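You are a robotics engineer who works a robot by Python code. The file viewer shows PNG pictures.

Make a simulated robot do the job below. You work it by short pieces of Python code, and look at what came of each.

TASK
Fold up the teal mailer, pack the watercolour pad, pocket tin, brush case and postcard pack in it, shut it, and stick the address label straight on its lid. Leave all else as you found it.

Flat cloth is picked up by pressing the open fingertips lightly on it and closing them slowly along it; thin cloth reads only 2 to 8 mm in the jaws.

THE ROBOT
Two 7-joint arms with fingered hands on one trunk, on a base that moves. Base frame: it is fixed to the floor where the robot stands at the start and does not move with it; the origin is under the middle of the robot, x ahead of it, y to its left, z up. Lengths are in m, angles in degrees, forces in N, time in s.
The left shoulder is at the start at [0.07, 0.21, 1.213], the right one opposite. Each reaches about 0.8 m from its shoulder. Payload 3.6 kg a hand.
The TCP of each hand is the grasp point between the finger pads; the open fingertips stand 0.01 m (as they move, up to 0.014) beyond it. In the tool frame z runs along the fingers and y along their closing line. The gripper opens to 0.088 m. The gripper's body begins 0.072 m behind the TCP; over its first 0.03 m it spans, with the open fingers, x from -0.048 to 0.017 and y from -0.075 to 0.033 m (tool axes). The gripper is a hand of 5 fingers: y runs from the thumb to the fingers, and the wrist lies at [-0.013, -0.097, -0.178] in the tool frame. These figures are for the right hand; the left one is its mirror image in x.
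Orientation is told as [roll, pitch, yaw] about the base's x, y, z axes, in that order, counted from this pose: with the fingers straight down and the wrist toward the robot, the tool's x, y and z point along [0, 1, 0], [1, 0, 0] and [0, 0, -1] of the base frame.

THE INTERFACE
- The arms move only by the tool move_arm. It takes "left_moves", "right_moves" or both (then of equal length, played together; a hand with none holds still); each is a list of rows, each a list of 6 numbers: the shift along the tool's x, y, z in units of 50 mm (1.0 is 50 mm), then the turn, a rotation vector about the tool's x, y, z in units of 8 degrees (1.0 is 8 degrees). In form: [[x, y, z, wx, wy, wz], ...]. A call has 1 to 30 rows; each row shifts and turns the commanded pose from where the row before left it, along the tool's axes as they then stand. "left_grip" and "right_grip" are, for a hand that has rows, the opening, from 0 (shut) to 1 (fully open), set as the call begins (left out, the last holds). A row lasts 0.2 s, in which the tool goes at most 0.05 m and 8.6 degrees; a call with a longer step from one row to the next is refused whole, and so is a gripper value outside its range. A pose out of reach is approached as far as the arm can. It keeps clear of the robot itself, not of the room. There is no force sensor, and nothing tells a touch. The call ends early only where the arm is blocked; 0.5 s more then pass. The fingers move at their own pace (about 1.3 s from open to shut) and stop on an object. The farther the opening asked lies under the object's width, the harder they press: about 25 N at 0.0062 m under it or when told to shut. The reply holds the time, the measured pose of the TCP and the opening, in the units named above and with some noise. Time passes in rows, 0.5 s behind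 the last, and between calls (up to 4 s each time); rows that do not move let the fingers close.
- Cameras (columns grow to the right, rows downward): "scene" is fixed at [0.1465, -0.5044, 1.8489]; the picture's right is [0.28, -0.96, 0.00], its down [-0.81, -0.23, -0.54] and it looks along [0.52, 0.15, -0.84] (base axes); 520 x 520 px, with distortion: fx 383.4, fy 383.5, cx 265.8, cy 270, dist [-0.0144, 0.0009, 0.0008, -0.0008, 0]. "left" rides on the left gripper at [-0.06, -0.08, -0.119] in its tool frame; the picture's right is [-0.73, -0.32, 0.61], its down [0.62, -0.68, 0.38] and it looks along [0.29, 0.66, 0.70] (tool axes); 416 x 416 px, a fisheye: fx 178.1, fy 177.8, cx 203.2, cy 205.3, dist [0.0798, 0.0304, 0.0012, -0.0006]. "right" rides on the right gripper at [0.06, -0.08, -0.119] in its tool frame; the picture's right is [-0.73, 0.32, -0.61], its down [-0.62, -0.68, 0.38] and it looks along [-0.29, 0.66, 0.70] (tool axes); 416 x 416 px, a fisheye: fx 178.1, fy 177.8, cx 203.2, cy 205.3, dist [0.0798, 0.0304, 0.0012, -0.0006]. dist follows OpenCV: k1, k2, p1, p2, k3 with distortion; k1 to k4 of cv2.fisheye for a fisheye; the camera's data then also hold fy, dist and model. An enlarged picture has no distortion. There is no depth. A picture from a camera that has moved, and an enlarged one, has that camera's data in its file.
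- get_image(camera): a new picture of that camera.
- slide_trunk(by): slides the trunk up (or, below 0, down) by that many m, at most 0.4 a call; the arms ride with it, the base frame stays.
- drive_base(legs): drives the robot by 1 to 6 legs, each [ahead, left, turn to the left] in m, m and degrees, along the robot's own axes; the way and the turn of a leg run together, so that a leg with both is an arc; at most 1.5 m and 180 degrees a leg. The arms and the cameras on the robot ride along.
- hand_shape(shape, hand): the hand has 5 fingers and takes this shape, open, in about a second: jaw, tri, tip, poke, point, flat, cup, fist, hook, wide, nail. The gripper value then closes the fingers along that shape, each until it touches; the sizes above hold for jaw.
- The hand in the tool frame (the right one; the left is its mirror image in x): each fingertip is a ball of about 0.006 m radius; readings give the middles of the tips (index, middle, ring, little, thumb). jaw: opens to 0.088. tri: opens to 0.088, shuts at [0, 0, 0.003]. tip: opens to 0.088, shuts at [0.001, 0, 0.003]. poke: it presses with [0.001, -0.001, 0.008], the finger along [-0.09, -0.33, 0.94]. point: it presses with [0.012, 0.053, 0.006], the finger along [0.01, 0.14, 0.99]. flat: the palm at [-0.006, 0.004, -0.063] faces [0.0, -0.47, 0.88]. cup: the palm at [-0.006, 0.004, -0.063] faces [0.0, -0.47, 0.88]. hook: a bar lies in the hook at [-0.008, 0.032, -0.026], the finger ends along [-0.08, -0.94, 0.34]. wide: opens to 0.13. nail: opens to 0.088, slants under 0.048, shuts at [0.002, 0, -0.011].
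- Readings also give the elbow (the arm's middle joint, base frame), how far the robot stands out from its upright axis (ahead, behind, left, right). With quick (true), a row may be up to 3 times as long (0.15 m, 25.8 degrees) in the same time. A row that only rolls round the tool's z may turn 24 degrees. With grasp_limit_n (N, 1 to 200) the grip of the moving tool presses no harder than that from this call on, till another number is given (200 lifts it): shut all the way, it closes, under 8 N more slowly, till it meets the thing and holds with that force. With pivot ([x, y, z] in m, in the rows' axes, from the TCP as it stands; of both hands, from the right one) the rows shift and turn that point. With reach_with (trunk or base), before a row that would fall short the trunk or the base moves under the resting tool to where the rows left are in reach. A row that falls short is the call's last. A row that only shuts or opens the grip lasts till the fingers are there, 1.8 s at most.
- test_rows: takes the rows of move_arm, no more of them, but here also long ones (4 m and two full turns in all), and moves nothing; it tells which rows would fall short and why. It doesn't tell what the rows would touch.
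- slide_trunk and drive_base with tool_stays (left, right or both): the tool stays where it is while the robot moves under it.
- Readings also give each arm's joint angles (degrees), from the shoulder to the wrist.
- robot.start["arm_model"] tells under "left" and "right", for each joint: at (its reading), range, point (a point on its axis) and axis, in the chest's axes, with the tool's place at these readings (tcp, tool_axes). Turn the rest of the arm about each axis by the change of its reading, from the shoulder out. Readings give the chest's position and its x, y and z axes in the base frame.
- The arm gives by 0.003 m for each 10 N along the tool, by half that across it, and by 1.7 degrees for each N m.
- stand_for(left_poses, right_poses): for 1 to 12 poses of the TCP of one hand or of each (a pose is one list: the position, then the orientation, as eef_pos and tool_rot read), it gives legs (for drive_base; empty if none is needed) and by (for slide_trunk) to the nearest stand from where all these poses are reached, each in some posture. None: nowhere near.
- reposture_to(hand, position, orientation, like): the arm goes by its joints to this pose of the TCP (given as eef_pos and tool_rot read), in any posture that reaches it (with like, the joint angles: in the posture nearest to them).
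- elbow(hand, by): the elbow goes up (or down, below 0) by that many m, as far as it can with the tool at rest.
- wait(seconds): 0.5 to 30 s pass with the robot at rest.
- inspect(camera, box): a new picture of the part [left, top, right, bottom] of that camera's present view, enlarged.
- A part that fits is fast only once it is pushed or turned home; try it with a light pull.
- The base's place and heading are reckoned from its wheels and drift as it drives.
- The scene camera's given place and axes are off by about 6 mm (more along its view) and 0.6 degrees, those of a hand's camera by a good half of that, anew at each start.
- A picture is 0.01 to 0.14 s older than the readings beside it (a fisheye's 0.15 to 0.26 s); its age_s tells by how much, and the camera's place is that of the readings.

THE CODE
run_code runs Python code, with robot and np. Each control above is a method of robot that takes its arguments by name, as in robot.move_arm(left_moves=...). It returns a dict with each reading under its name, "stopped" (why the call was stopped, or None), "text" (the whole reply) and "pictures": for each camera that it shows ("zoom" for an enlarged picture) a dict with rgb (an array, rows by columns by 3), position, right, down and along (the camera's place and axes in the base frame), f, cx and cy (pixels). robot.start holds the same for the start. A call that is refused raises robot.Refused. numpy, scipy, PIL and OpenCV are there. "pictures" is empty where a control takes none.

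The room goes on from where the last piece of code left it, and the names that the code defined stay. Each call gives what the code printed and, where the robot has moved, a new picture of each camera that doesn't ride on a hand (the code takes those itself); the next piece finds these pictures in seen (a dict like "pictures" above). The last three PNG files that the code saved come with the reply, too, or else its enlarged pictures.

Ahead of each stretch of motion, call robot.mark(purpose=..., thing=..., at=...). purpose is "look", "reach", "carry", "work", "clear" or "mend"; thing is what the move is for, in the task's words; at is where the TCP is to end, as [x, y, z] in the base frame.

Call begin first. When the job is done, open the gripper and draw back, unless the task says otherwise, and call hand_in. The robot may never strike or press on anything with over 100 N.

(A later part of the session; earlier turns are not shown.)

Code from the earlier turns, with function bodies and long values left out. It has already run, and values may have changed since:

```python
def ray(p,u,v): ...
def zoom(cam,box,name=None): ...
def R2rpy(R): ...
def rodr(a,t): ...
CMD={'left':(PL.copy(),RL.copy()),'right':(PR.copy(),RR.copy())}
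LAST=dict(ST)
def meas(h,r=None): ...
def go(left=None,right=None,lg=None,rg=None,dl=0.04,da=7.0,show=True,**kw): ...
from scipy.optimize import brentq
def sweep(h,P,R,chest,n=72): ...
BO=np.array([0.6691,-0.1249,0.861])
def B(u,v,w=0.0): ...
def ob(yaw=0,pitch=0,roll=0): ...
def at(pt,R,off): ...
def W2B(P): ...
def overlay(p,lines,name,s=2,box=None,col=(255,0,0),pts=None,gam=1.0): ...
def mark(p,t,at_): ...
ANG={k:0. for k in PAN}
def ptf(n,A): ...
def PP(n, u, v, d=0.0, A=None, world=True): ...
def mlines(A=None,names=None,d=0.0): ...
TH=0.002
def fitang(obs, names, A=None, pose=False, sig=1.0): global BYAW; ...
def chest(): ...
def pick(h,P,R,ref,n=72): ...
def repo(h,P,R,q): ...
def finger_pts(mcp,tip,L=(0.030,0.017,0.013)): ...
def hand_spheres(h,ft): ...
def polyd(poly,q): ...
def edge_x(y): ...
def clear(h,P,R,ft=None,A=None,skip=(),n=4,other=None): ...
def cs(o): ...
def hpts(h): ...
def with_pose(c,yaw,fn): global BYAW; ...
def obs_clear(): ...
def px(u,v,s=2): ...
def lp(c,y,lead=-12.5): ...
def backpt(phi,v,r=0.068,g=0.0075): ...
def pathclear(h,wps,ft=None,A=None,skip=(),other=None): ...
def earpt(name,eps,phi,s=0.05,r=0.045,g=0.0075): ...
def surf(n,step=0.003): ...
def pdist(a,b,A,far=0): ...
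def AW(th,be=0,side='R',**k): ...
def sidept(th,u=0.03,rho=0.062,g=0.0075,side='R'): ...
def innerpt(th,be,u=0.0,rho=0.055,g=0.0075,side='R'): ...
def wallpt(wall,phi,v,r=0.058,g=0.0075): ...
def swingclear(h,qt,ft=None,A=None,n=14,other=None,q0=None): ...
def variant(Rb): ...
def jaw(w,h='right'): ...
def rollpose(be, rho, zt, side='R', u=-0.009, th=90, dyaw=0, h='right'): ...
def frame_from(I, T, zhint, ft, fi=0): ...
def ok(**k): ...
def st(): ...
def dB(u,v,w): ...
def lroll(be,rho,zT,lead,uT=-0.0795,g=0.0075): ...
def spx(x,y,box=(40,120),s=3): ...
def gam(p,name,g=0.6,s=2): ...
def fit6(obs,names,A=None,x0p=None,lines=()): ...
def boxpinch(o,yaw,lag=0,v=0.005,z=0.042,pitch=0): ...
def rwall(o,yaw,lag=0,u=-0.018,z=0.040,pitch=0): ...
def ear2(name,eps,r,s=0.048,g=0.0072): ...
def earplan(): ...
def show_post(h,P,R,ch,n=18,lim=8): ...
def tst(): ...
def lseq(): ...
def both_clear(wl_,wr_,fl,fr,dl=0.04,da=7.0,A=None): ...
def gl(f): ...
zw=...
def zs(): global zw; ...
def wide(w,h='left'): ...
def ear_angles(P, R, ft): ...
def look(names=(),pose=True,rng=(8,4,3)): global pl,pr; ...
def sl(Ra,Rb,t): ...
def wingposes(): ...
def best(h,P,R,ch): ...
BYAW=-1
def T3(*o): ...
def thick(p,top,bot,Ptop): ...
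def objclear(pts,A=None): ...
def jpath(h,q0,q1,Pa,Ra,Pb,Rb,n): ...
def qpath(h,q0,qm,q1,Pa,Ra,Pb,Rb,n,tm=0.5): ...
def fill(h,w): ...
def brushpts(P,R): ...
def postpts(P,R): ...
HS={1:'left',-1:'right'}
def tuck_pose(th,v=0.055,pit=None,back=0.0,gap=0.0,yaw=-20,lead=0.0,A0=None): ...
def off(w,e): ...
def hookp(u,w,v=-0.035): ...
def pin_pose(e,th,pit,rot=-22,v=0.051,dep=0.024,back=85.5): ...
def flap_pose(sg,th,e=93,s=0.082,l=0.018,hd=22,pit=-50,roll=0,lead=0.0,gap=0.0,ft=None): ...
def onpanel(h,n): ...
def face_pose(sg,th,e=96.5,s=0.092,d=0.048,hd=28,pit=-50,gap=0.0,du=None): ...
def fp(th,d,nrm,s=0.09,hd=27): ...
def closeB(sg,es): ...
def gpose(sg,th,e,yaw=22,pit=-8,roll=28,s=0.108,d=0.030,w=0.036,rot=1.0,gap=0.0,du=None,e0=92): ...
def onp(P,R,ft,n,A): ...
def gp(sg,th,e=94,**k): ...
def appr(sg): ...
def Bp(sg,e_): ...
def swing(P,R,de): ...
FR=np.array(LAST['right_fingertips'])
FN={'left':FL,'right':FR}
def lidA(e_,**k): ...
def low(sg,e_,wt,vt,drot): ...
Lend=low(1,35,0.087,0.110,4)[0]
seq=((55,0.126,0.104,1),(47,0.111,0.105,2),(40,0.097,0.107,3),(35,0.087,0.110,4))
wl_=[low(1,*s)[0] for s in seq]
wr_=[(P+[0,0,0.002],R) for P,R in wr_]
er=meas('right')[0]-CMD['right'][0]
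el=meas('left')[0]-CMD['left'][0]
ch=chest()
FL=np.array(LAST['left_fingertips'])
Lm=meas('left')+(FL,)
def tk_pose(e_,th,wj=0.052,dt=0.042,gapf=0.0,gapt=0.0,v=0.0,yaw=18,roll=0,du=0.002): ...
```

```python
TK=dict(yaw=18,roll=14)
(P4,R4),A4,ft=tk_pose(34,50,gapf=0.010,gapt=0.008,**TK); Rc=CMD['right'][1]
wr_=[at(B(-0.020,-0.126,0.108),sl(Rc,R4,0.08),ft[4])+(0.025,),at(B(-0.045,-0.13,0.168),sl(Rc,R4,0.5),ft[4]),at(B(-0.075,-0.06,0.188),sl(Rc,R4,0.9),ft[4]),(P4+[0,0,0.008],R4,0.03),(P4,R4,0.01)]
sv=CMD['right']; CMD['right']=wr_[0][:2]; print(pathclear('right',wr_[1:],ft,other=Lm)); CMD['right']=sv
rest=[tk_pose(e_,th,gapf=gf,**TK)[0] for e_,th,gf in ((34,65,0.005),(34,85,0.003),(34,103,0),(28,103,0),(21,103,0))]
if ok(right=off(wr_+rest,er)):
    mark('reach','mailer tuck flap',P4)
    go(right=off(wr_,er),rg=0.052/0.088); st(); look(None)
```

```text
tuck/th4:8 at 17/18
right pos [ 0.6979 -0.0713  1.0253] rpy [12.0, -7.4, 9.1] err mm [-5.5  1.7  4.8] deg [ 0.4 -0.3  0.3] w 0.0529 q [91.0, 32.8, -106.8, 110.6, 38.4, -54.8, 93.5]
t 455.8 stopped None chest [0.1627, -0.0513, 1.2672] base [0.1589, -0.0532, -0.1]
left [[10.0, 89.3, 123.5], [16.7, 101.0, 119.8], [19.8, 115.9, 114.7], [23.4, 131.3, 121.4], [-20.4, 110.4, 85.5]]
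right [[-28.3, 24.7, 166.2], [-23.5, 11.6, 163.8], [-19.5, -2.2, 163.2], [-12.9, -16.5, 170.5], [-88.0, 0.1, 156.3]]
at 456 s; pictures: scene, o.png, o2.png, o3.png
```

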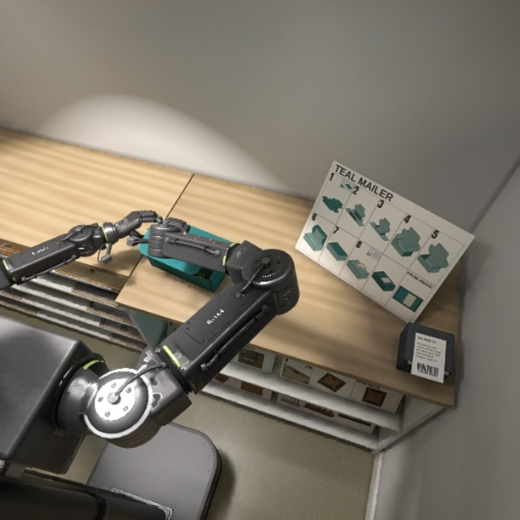

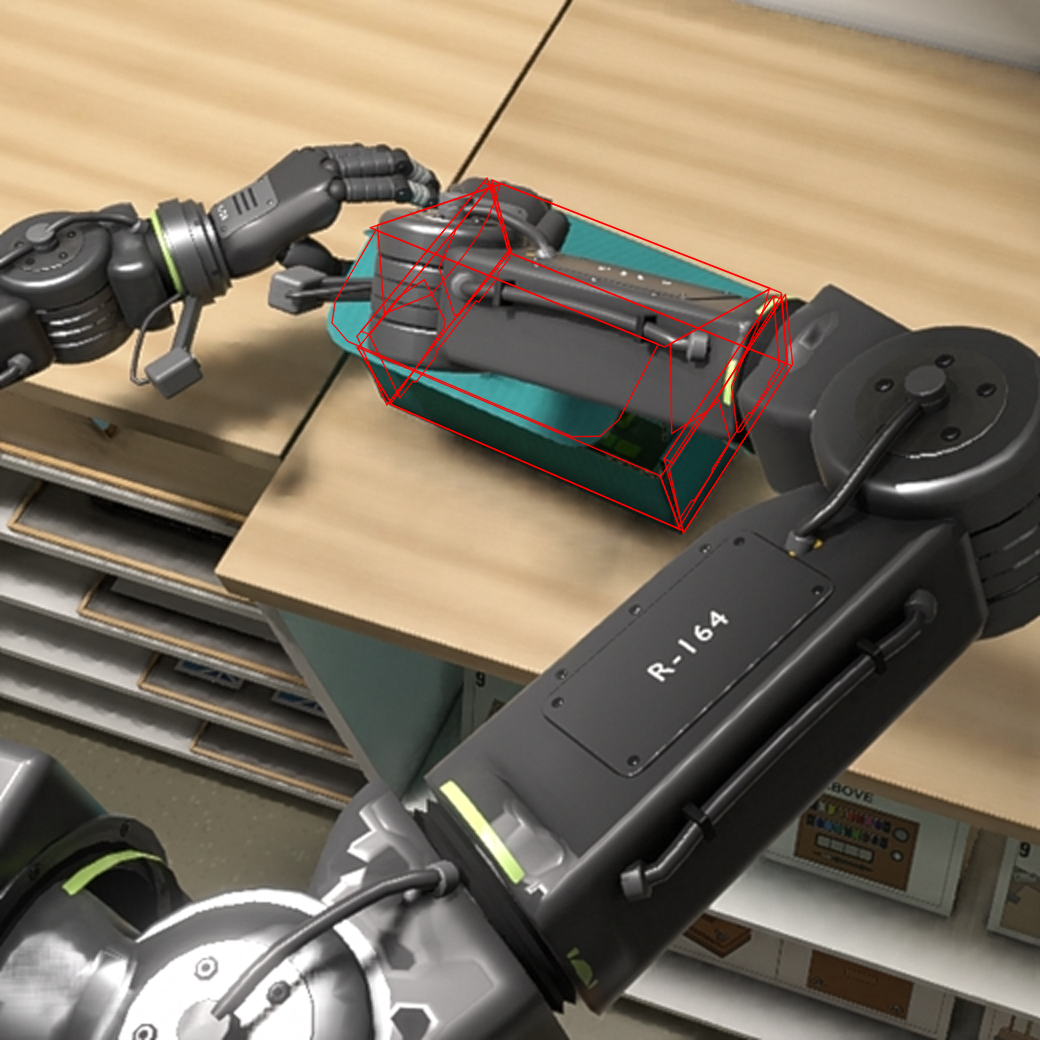

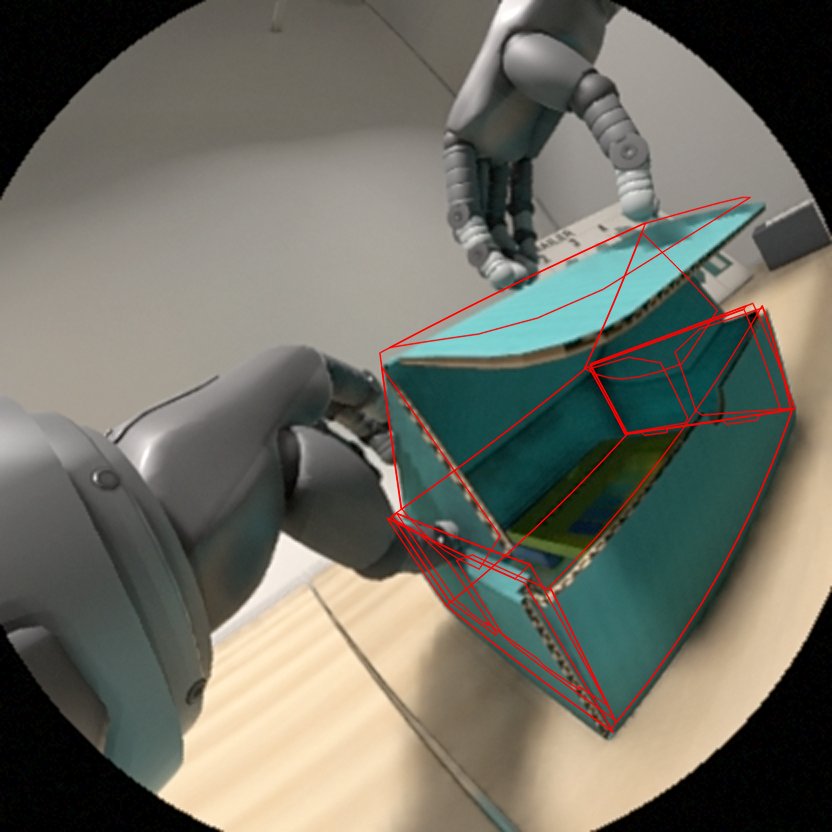

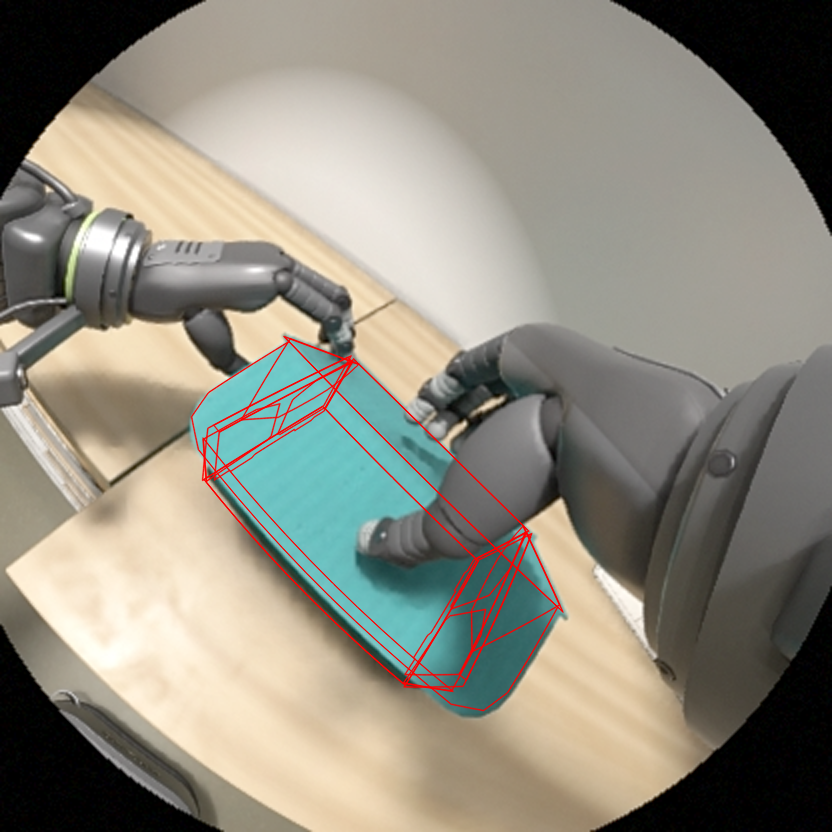

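```python
er=np.array([-0.0035,0.0015,0.0045])
wr_=[tk_pose(e_,th,gapf=gf,gapt=gt,**TK)[0] for e_,th,gf,gt in ((33.5,50,0.007,0.001),(33.5,64,0.005,0),(33.5,78,0.003,0),(33.5,91,0.001,0),(33.5,104,0,0))]
mark('work','mailer tuck flap',wr_[-1][0])
go(right=off(wr_,er),dl=0.015); st(); ANG.update(lidA(33.5,tuck=104)); look(None)
```

```text
right pos [ 0.7202 -0.076   0.9913] rpy [6.7, -21.9, 10.6] err mm [-5.   0.1  5.3] deg [ 0.2 -0.   0.5] w 0.053 q [82.5, 31.5, -109.1, 108.9, 10.5, -58.2, 102.2]
t 457.5 stopped None chest [0.1624, -0.0525, 1.2683] base [0.1588, -0.0532, -0.1]
left [[10.3, 90.0, 122.3], [16.3, 101.7, 119.7], [20.2, 115.8, 114.6], [23.7, 131.2, 121.3], [-20.1, 110.3, 85.4]]
right [[-7.3, 23.7, 139.7], [-2.0, 10.6, 138.7], [2.1, -3.1, 139.2], [6.6, -17.4, 148.1], [-62.8, -1.8, 115.4]]
at 458 s; pictures: scene, o.png, o2.png, o3.png
```

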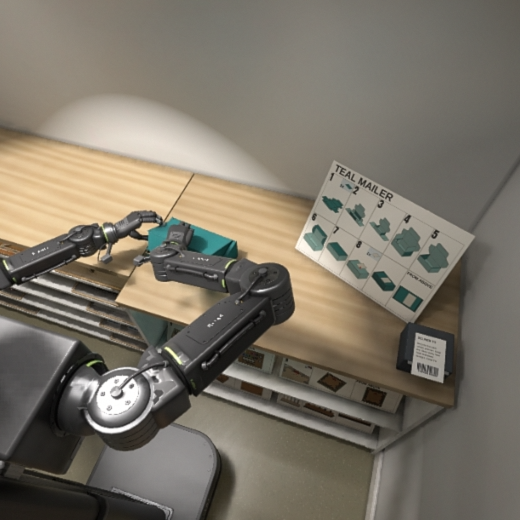

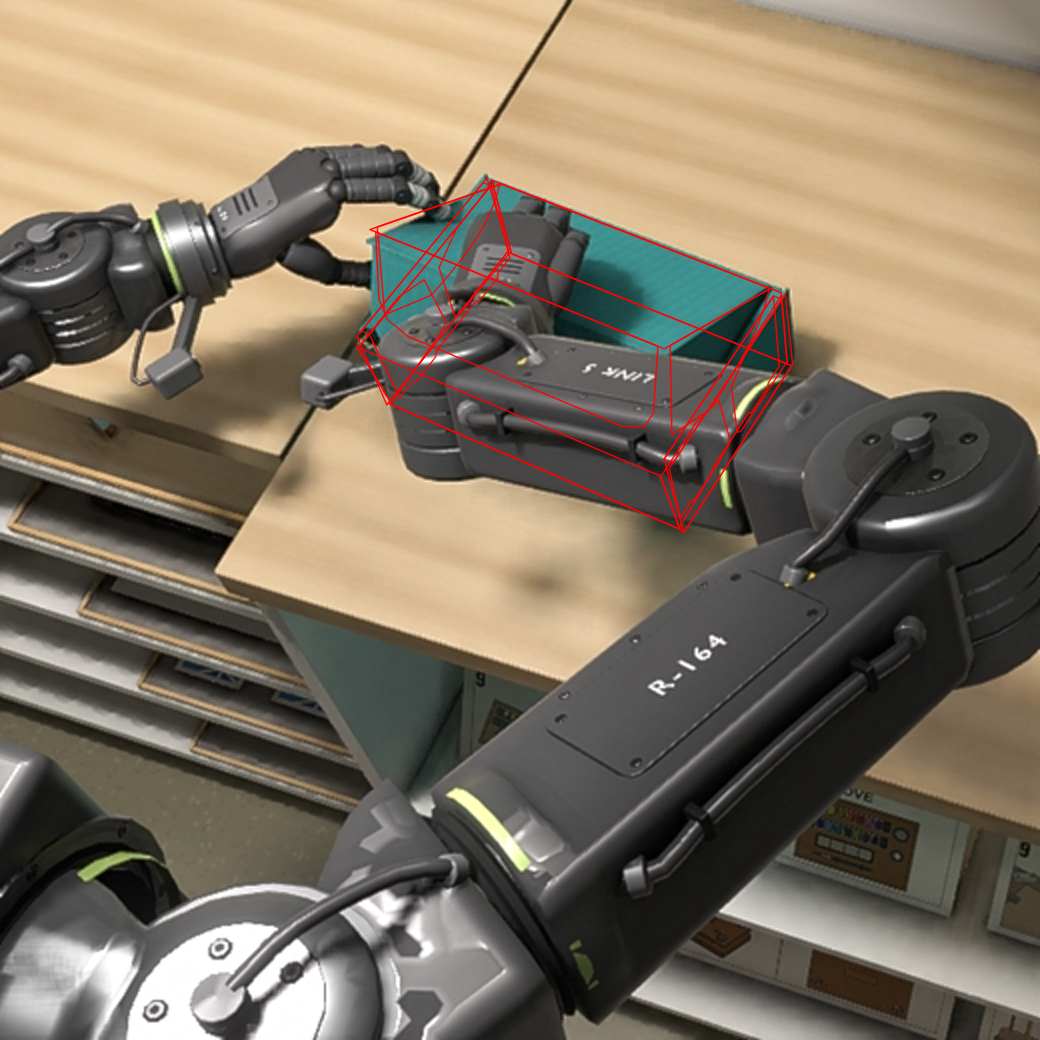

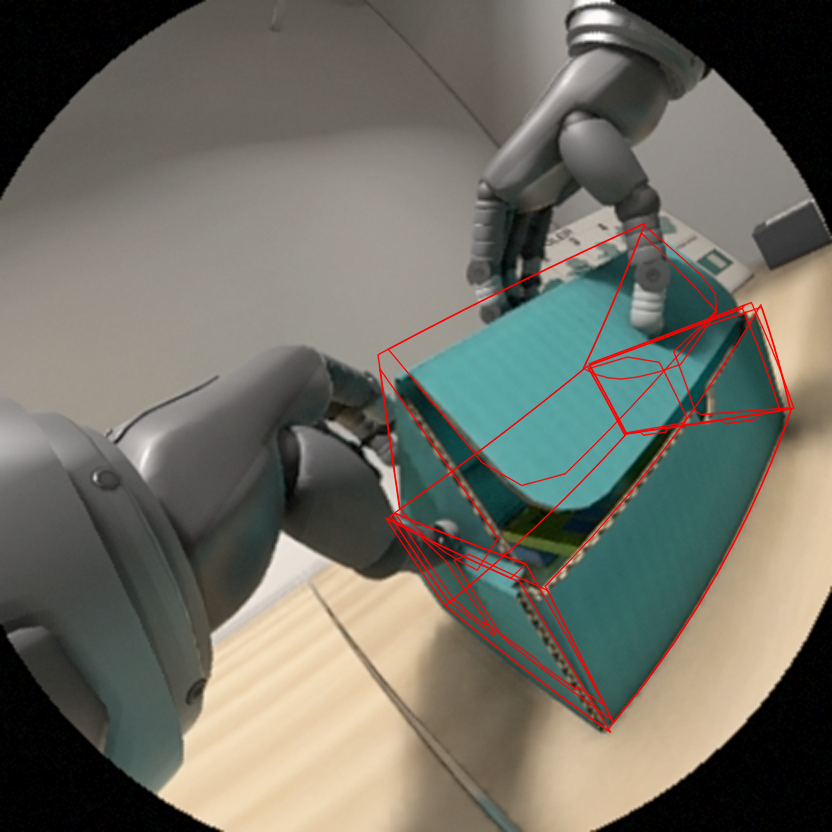

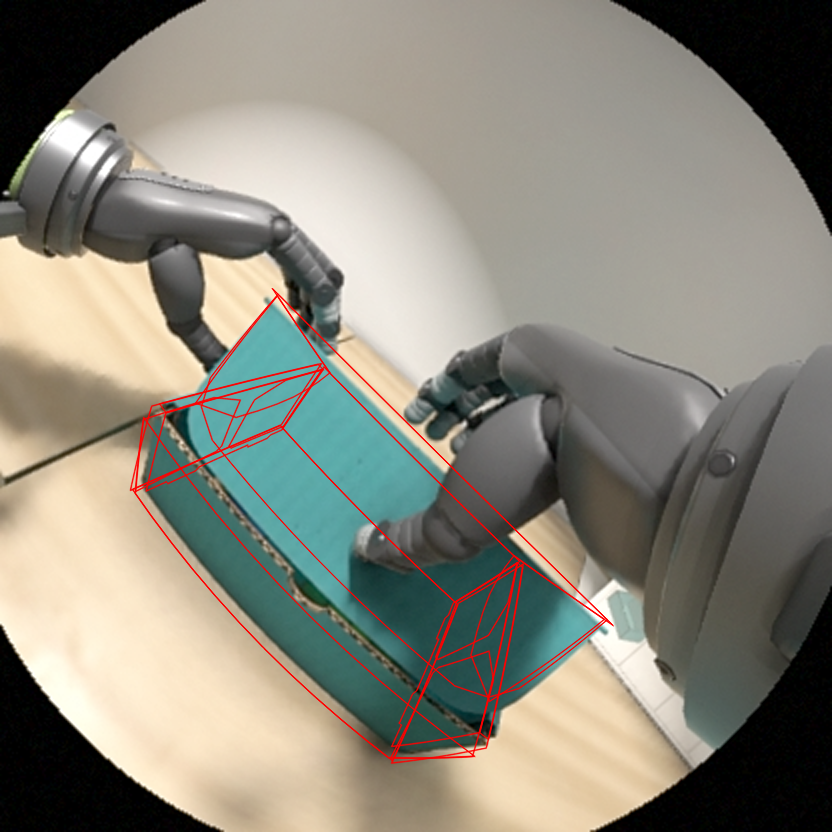

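```python
zl=zoom('left',[230,130,400,320]); gam(zl,'a.png',0.7); zr=zoom('right',[60,180,270,390]); gam(zr,'b.png',0.7)
```

```text
at 458 s; pictures: a.png, b.png
```

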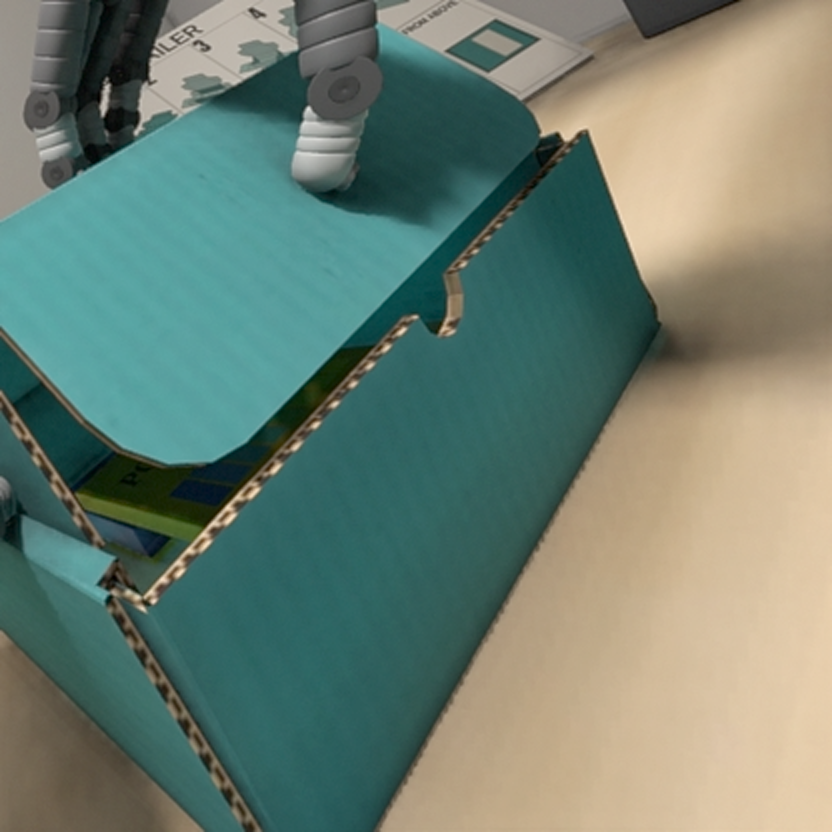

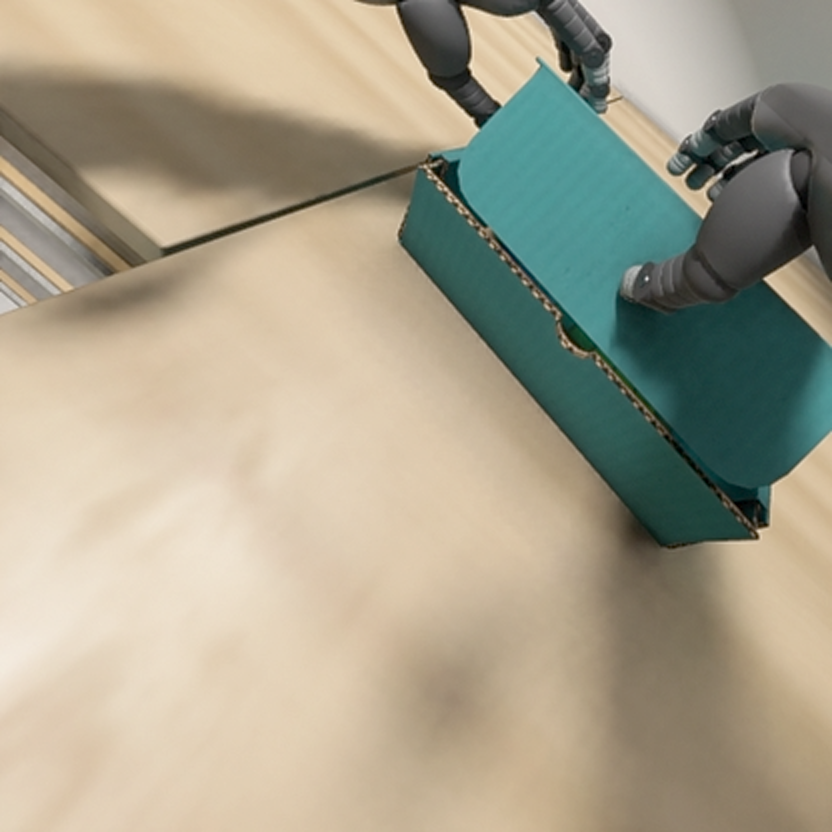

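```python
def uw(*ob_):
    M=[];b=[]
    for p,q in ob_:
        o,d=ray(p,*px(*q)); o=W2B(o); d=W2B(BO+d); n=np.array([-d[2],d[0]]); n/=np.linalg.norm(n); M.append(n); b.append(n@o[[0,2]])
    x=np.linalg.lstsq(np.array(M),np.array(b),rcond=None)[0]; return np.round(x*1000,1),np.round((np.array(M)@x-b)*1000,1)
print('edge',uw((zl,(247,445)),(zl,(400,285)),(zr,(490,227)),(zr,(600,349))))
print('wall',uw((zl,(230,502)),(zl,(413,314)),(zr,(470,212)),(zr,(563,316))))
print('crease',uw((zl,(0,220)),(zl,(200,108)),(zr,(560,78)),(zr,(680,202))))
print(W2B(np.array(zl['position'])),W2B(np.array(zr['position'])))
obs=[(zl,px(247,445),'tuck',(353.5,77)),(zl,px(113,448),'tuck',(334,97.5)),(zl,px(140,603),'front',(-145,109.5)),(zl,px(583,131),'front',(-145,-109.5)),(zl,px(660,325),'base',(-71.5,-112.8)),(zr,px(537,58),'lid',(285,101.7)),(zr,px(419,168),'front',(-145,109.5)),(zr,px(758,538),'front',(-145,-109.5)),(zr,px(399,238),'base',(-71.5,112.8)),(zr,px(668,547),'base',(-71.5,-112.8)),(zr,px(787,473),'tuck',(334,-97.5)),(zw,px(368,240),'lid',(285,101.7)),(zw,px(486,176),'back',(146.5,109.5)),(zw,px(783,286),'back',(146.5,-109.5))]
A=with_pose(BO[:2].copy(),BYAW,lambda: fitang(obs,['lid','tuck','back','front'],pose=True)); print(180-A['back']-A['lid'])
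```

```text
edge (array([-61.2,  67.9]), array([ 0.5, -0.5, -0. ,  0. ]))
wall (array([-55.8,  55.9]), array([-0.4,  0.4, -0.1,  0.1]))
crease (array([-33.9, 142.6]), array([-0.5,  0.5, -0.7,  0.7]))
[-0.1538  0.144   0.134 ] [-0.1624  0.0088  0.2142]
{'lid': np.float64(65.3), 'tuck': np.float64(88.7), 'back': np.float64(87.6), 'front': np.float64(83.8)} [ 0.757  -0.0887  0.8615] -8.48 res [  0.    2.3  -8.1  -7.5   1.2  -8.7  -2.3  -5.1  -4.5  -6.5  -6.9   6.
  -6.3   0.1  -5.8   0.7  -5.3   2.   -6.   -1.  -10.7   5.1   1.2   3.7
   2.6  -0.7  -0.3  -1.3]
27.125292950051488
at 458 s; pictures: none, as the robot has not moved
```

```python
ft=np.array(LAST['right_fingertips']); Pc,Rc=CMD['right']; T0=Pc+Rc@ft[4]
R1=rodr(dB(0,1,0),np.radians(6))@Rc
wr_=[at(T0+dB(0.006,0,0),sl(Rc,R1,0.5),ft[4]),at(T0+dB(0.012,0,-0.0005),R1,ft[4])]
go(left=[(CMD['left'][0]+[0,0,-0.003],None)],right=wr_); st()
zl=zoom('left',[230,130,400,320]); gam(zl,'a.png',0.7); zr=zoom('right',[60,180,270,390]); gam(zr,'b.png',0.7); zs(); overlay(zw,mlines(ANG),'o.png',2)
```

```text
left pos [0.7646 0.0154 0.9638] rpy [-13.5, -47.2, -35.9] err mm [-0.3  5.5  2.8] deg [-0.3  0.1 -0. ] w 0.0395 q [33.6, 35.5, -51.0, 83.5, -37.6, 12.0, 93.2]
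right pos [ 0.7338 -0.0782  0.9866] rpy [8.6, -16.2, 9.4] err mm [-4.5  0.1  4.2] deg [ 0.  -0.  -0.1] w 0.0552 q [84.2, 30.6, -108.6, 103.8, 20.5, -52.7, 98.3]
t 458.5 stopped None chest [0.1622, -0.0526, 1.2683] base [0.1589, -0.0532, -0.1]
left [[11.6, 91.5, 121.5], [17.9, 103.1, 118.4], [20.5, 117.0, 112.7], [24.0, 132.5, 119.4], [-17.7, 110.6, 84.3]]
right [[7.5, 23.5, 132.1], [12.6, 10.3, 130.6], [16.6, -3.4, 130.7], [21.8, -17.8, 139.1], [-51.1, -2.7, 112.1]]
at 459 s; pictures: scene, a.png, b.png, o.png
```

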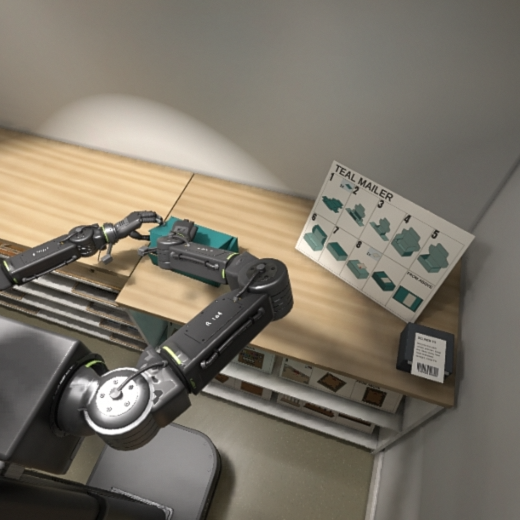

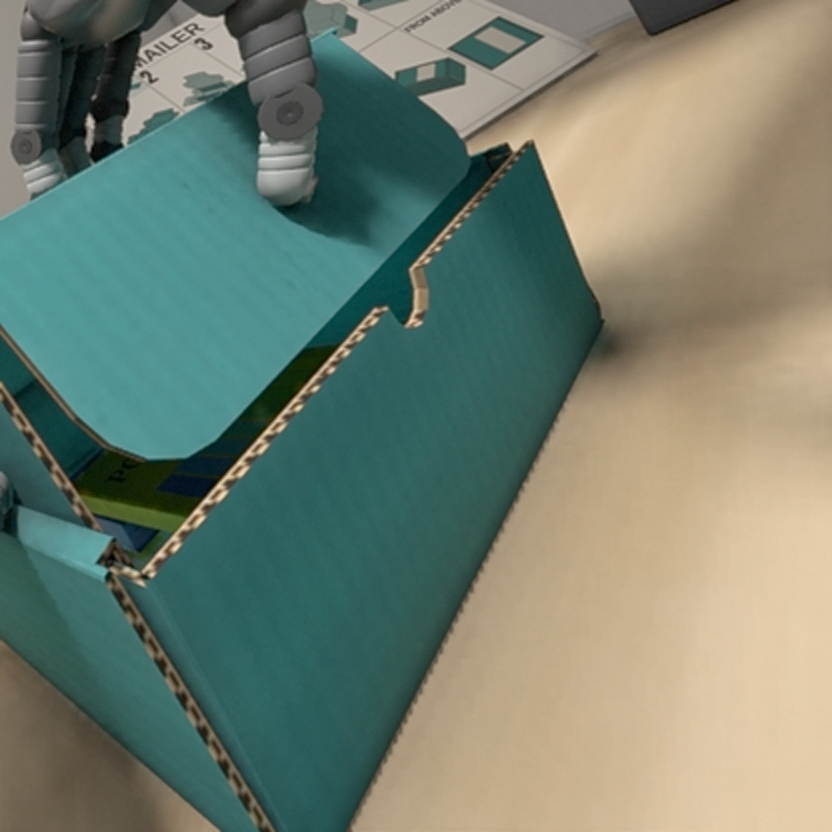

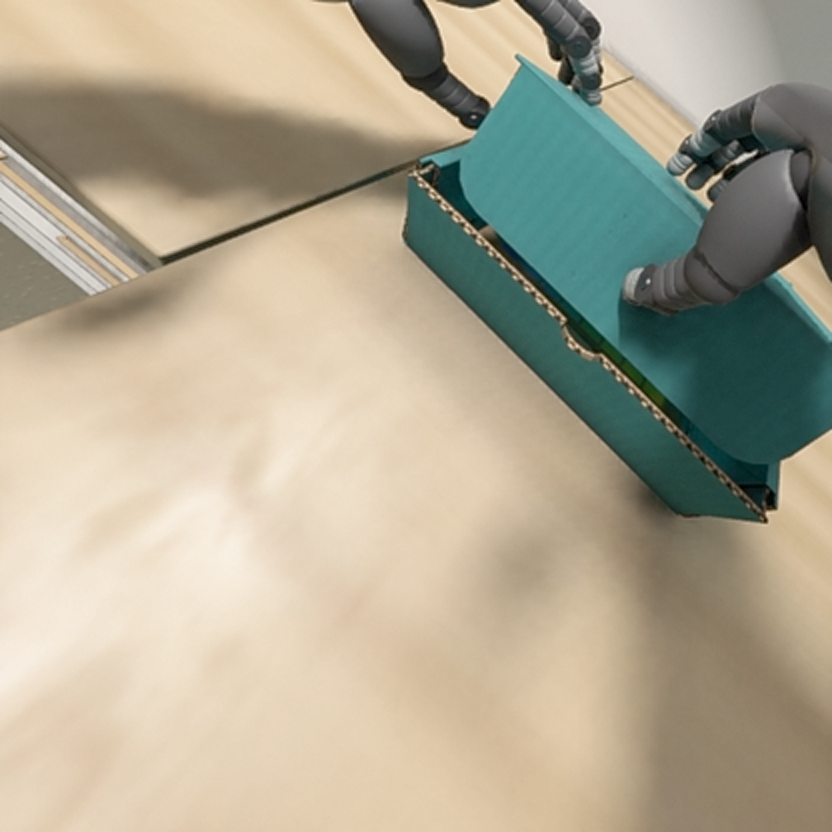

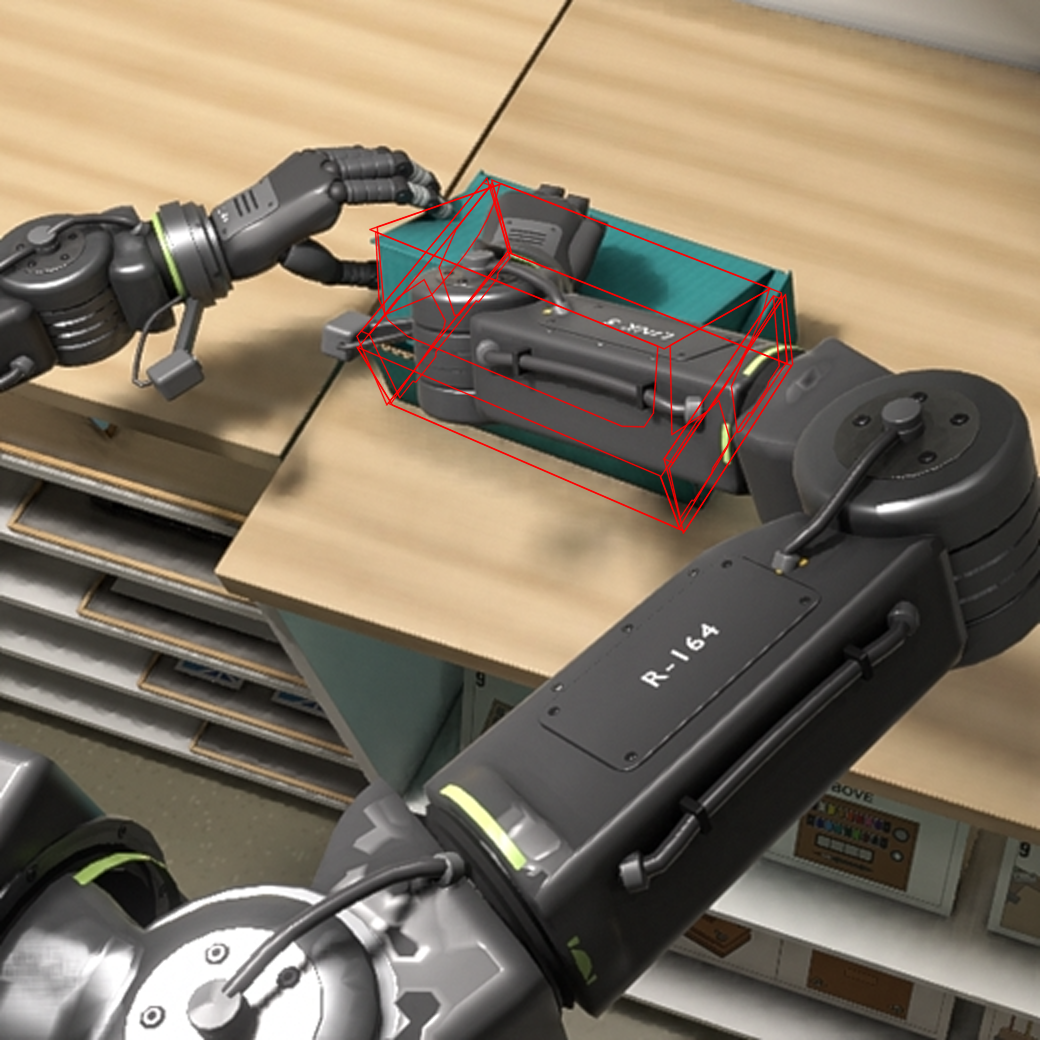

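```python
obs=[(zl,px(210,447),'tuck',(353.5,77)),(zl,px(100,440),'tuck',(334,97.5)),(zl,px(140,580),'front',(-145,109.5)),(zl,px(530,143),'front',(-145,-109.5)),(zl,px(603,322),'base',(-71.5,-112.8)),(zl,px(333,32),'lid',(285,-101.7)),(zr,px(517,56),'lid',(285,101.7)),(zr,px(410,175),'front',(-145,109.5)),(zr,px(766,521),'front',(-145,-109.5)),(zr,px(404,238),'base',(-71.5,112.8)),(zr,px(682,515),'base',(-71.5,-112.8)),(zr,px(790,453),'tuck',(334,-97.5)),(zw,px(371,239),'lid',(285,101.7)),(zw,px(482,171),'back',(146.5,109.5)),(zw,px(791,271),'back',(146.5,-109.5))]
A=fitang(obs,['lid','tuck','back','front'],pose=True); print(180-A['back']-A['lid']); ANG.update(A)
print('edge',uw((zl,(210,447)),(zl,(360,285)),(zr,(485,222)),(zr,(600,334))))
print('wall',uw((zl,(220,487)),(zl,(381,308)),(zr,(470,222)),(zr,(567,319))))
print(W2B(PP('tuck',0.3535,0)),W2B(PP('front',-0.145,0)),W2B(PP('back',0.1465,0))); st()
print(onpanel('right','tuck')[4],onpanel('right','lid')[:3])
```

```text
{'lid': np.float64(64.1), 'tuck': np.float64(97.2), 'back': np.float64(88.8), 'front': np.float64(83.4)} [ 0.7669 -0.0882  0.8615] -6.1 res [  0.7  -1.1  -7.   -6.6   0.6 -11.8   0.2  -5.6  -3.1  -5.9   0.9   1.7
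  -6.2   5.7  -5.3  -0.2  -8.2  -1.2  -3.    0.9  -6.9  -3.1 -12.9   2.
   1.6   2.1   2.9  -1.2  -3.3  -2.1]
27.07006147662294
edge (array([-65.2,  69.3]), array([ 0.5, -0.5,  0. , -0. ]))
wall (array([-66.3,  61. ]), array([-0. ,  0. , -0.3,  0.3]))
[-0.0735  0.      0.0746] [-0.08   0.     0.074] [ 0.0731 -0.      0.076 ]
left [[2.9, 87.9, 121.5], [9.8, 99.1, 118.4], [13.2, 113.0, 112.7], [17.5, 128.2, 119.4], [-25.4, 108.7, 84.3]]
right [[-5.0, 20.3, 132.1], [-0.7, 6.9, 130.6], [2.5, -7.1, 130.7], [6.9, -21.7, 139.1], [-65.0, -2.6, 112.1]]
[315.4  -2.6  -4.7] [[241.6  20.3 -14.4]
 [237.1   6.9 -15. ]
 [234.3  -7.1 -16.6]]
at 459 s; pictures: none, as the robot has not moved
```

```python
ft=np.array(LAST['right_fingertips']); Pc,Rc=CMD['right']; T0=Pc+Rc@ft[4]
R1=rodr(dB(0,1,0),np.radians(4.5))@Rc
p1=at(T0+dB(0.005,0,-0.003),R1,ft[4]); p2=swing(*p1,2.5); p2=(p2[0]+dB(0.0015,0,0),p2[1]); p3=swing(*p2,3.0)
go(right=[p1,p2,p3]); st()
zl=zoom('left',[230,130,400,320]); gam(zl,'a.png',0.7); zr=zoom('right',[60,180,270,390]); gam(zr,'b.png',0.7); zs(); overlay(zw,mlines(ANG),'o.png',2)
```

```text
right pos [ 0.7384 -0.0773  0.9724] rpy [8.7, -17.3, 9.6] err mm [-4.   1.4  4.8] deg [ 0.4 -0.1  0.2] w 0.051 q [82.1, 30.1, -109.2, 101.7, 16.5, -51.2, 100.1]
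t 459.9 stopped None chest [0.1605, -0.0528, 1.269] base [0.1588, -0.0532, -0.1]
left [[-1.3, 87.8, 119.9], [6.8, 98.1, 118.0], [14.5, 110.9, 117.2], [18.9, 125.0, 122.9], [-27.1, 108.8, 84.1]]
right [[-0.7, 21.8, 118.5], [5.1, 7.2, 116.9], [6.9, -5.6, 117.0], [11.2, -20.3, 125.5], [-57.2, 0.2, 99.7]]
at 460 s; pictures: scene, a.png, b.png, o.png
```

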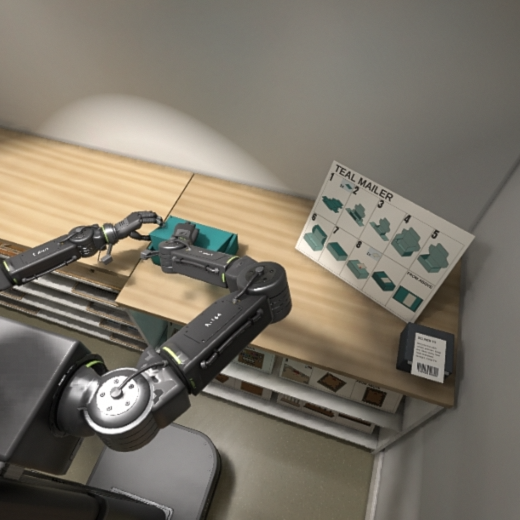

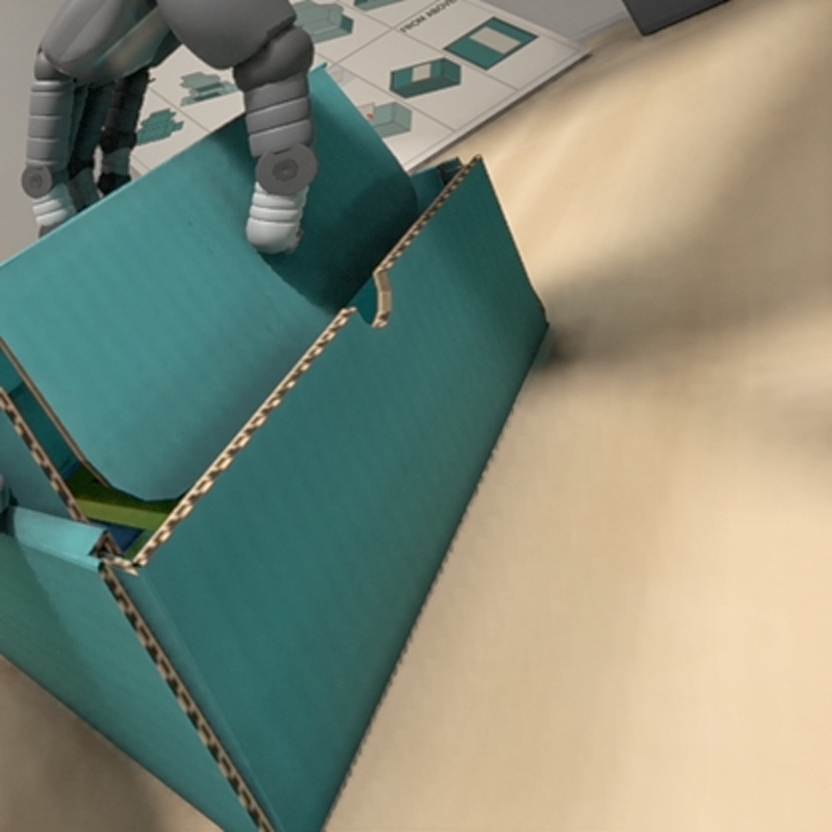

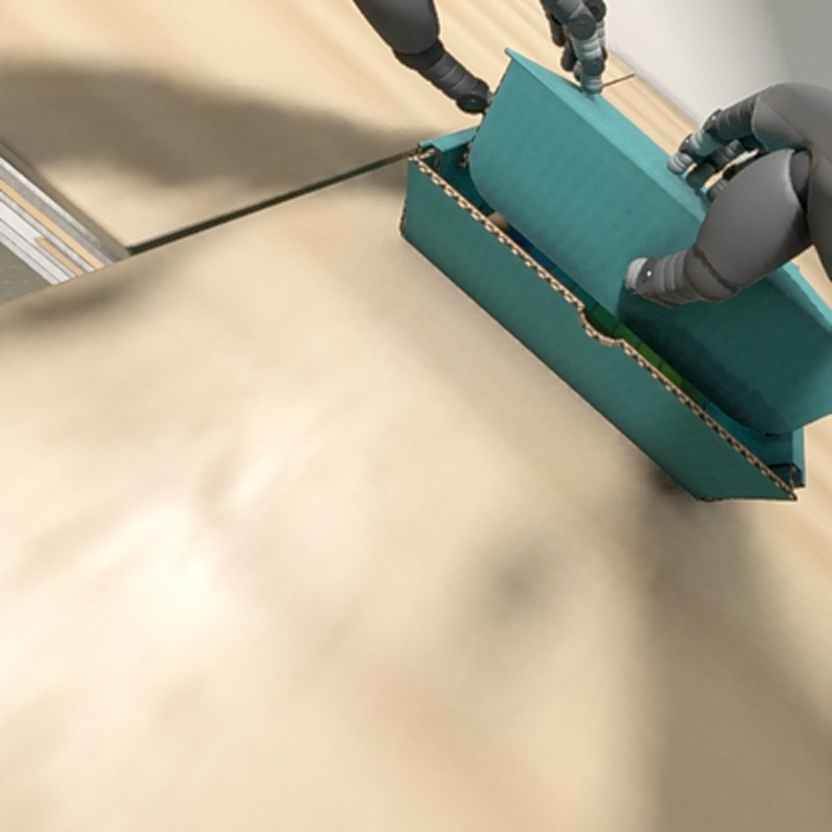

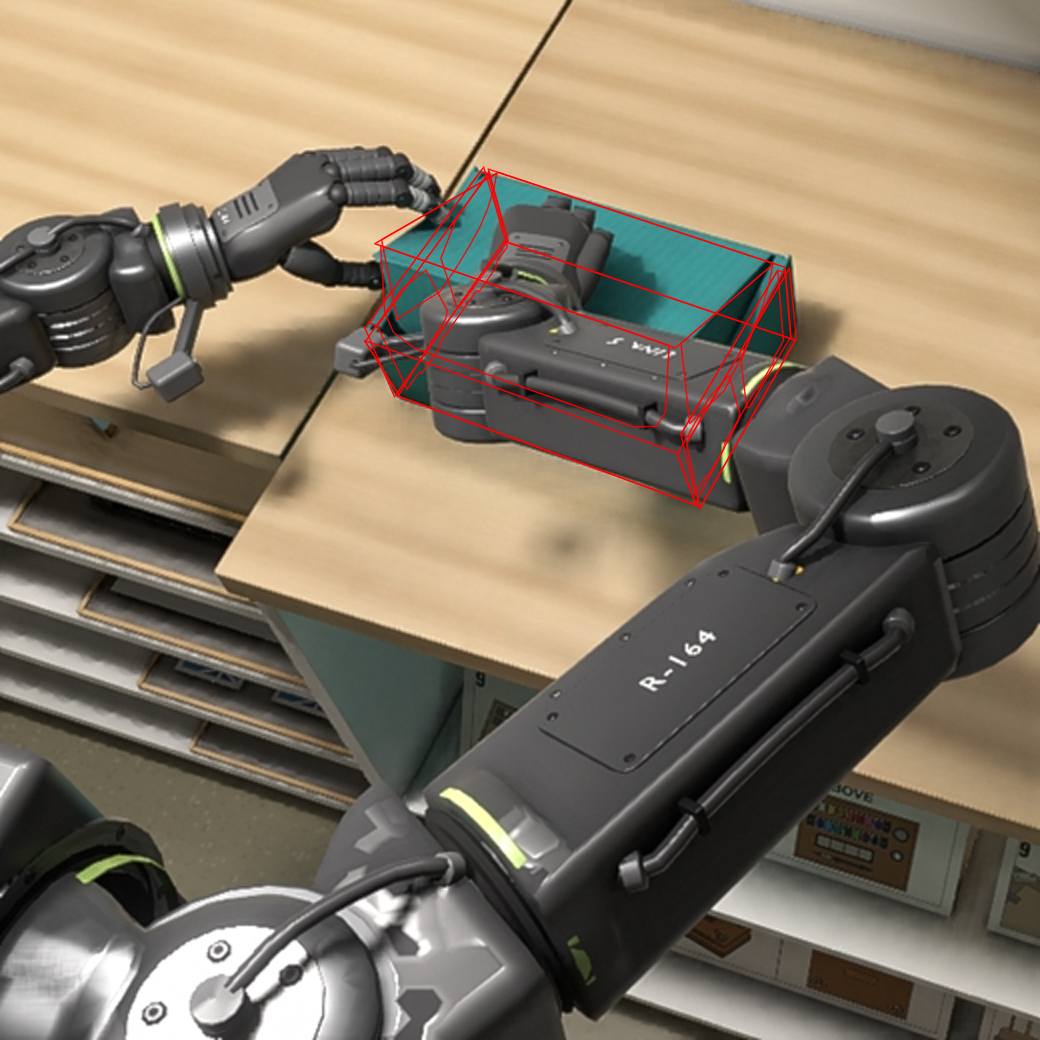

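```python
obs=[(zl,px(82,467),'tuck',(334,97.5)),(zl,px(133,568),'front',(-145,109.5)),(zl,px(478,157),'front',(-145,-109.5)),(zl,px(548,325),'base',(-71.5,-112.8)),(zl,px(323,66),'lid',(285,-101.7)),(zr,px(507,49),'lid',(285,101.7)),(zr,px(410,158),'front',(-145,109.5)),(zr,px(795,499),'front',(-145,-109.5)),(zr,px(402,235),'base',(-71.5,112.8)),(zr,px(700,499),'base',(-71.5,-112.8)),(zw,px(376,250),'lid',(285,101.7)),(zw,px(475,168),'back',(146.5,109.5)),(zw,px(790,257),'back',(146.5,-109.5))]
A=fitang(obs,['lid','tuck','back'],pose=True); print(180-A['back']-A['lid']); ANG.update(A); st()
ft=np.array(LAST['right_fingertips']); er=meas('right')[0]-CMD['right'][0]
Pc,Rc=CMD['right']
q1=swing(Pc,Rc,2.5); q2=swing(Pc,Rc,5); q2=(q2[0]+dB(-0.001,0,0),q2[1])
I0=q2[0]+q2[1]@ft[0]; print('index',W2B(I0+er),'thumb',W2B(q2[0]+q2[1]@ft[4]+er))
Rz=ob(14,-3,8)
ws=[0.064,0.077,0.088]
rel=[at(I0+dB(-0.002*(i+1),0,0),sl(q2[1],Rz,(i+1)/3),jaw(w_)[0]) for i,w_ in enumerate(ws)]
for (P,R),w_ in zip(rel,ws): print(np.round(W2B(P+er+jaw(w_)@R.T)*1000).tolist())
print(ok(right=[q1,q2]+rel))
```

```text
{'lid': np.float64(66.9), 'tuck': np.float64(104.1), 'back': np.float64(89.3)} [ 0.7726 -0.0868  0.8615] -3.75 res [-0.3 -2.2 -3.2 -8.6  0.1 -4.3 -2.5 -4.7 -2.5 -0.6 -3.2  3.7 -4.7  0.2
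 -7.3  1.2 -3.  -1.2 -5.6 -0.2 -0.4  2.2  3.3 -0.9 -3.3 -1.4]
23.720113859051125
left [[-3.2, 86.0, 119.9], [5.2, 96.0, 118.0], [13.4, 108.5, 117.2], [18.4, 122.4, 122.9], [-28.2, 108.0, 84.1]]
right [[-5.4, 20.0, 118.5], [-0.2, 5.3, 116.9], [1.1, -7.6, 117.0], [4.8, -22.5, 125.5], [-62.7, 0.8, 99.7]]
index [-0.0094  0.02    0.1118] thumb [-0.0649  0.0008  0.0882]
[[-11.0, 20.0, 112.0], [-7.0, 7.0, 110.0], [-4.0, -7.0, 111.0], [-4.0, -22.0, 123.0], [-81.0, -2.0, 92.0]]
[[-13.0, 20.0, 112.0], [-9.0, 7.0, 109.0], [-6.0, -7.0, 110.0], [-6.0, -22.0, 123.0], [-97.0, -6.0, 98.0]]
[[-15.0, 20.0, 112.0], [-11.0, 7.0, 109.0], [-8.0, -7.0, 110.0], [-7.0, -22.0, 124.0], [-110.0, -9.0, 107.0]]
True
at 460 s; pictures: scene
```

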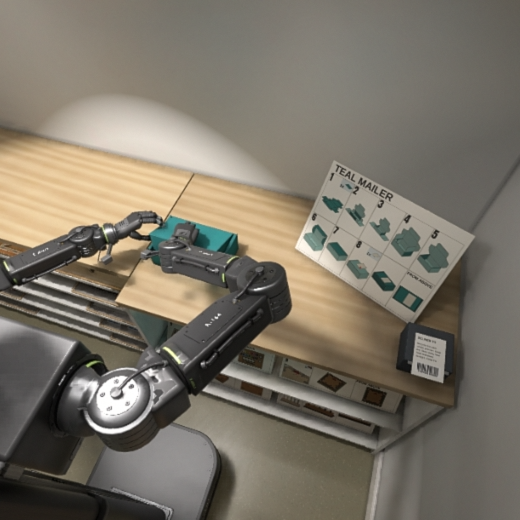

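```python
mark('work','mailer lid',B(-0.06,0,0.085))
go(right=[q1,q2],show=False)
fo=jaw(0.088)
prs=[at(B(-0.018,0.02,w_)-er,Rz,fo[0]) for w_ in (0.103,0.095,0.089)]
Pl,Rl=CMD['left']
wl_=[(Pl,Rl)]*2+[(Pl+dB(-0.002,0.006,0.010),Rl),(Pl+dB(-0.012,0.028,0.030),Rl),(Pl+dB(-0.028,0.052,0.048),Rl),(Pl+dB(-0.04,0.07,0.06),Rl)]
if ok(left=wl_,right=rel+prs):
    go(left=wl_,right=rel+prs,rg=1.0); st()
    ANG.update(lidA(3,tuck=88)); look(None)
```

```text
left pos [0.73   0.0849 1.0214] rpy [-13.5, -47.1, -36.1] err mm [0.5 2.6 0.4] deg [-0.2  0.2 -0.2] w 0.0434 q [32.7, 53.1, -49.9, 98.8, -32.5, 11.2, 98.8]
right pos [ 0.7098 -0.0799  0.9484] rpy [8.2, -3.2, 10.4] err mm [-2.8  1.   4. ] deg [ 0.2 -0.2  0.2] w 0.0811 q [85.8, 28.4, -112.3, 100.4, 36.9, -49.3, 91.1]
t 463.7 stopped None chest [0.1625, -0.0508, 1.2693] base [0.1589, -0.0532, -0.1]
left [[-38.9, 153.1, 177.6], [-31.4, 163.7, 176.1], [-22.3, 174.8, 176.6], [-17.4, 189.9, 182.7], [-68.8, 177.1, 137.5]]
right [[-16.1, 21.2, 88.2], [-11.5, 6.7, 86.2], [-8.3, -6.6, 86.6], [-10.1, -22.3, 99.3], [-111.9, -8.5, 83.1]]
at 465 s; pictures: scene, o.png, o2.png, o3.png
```

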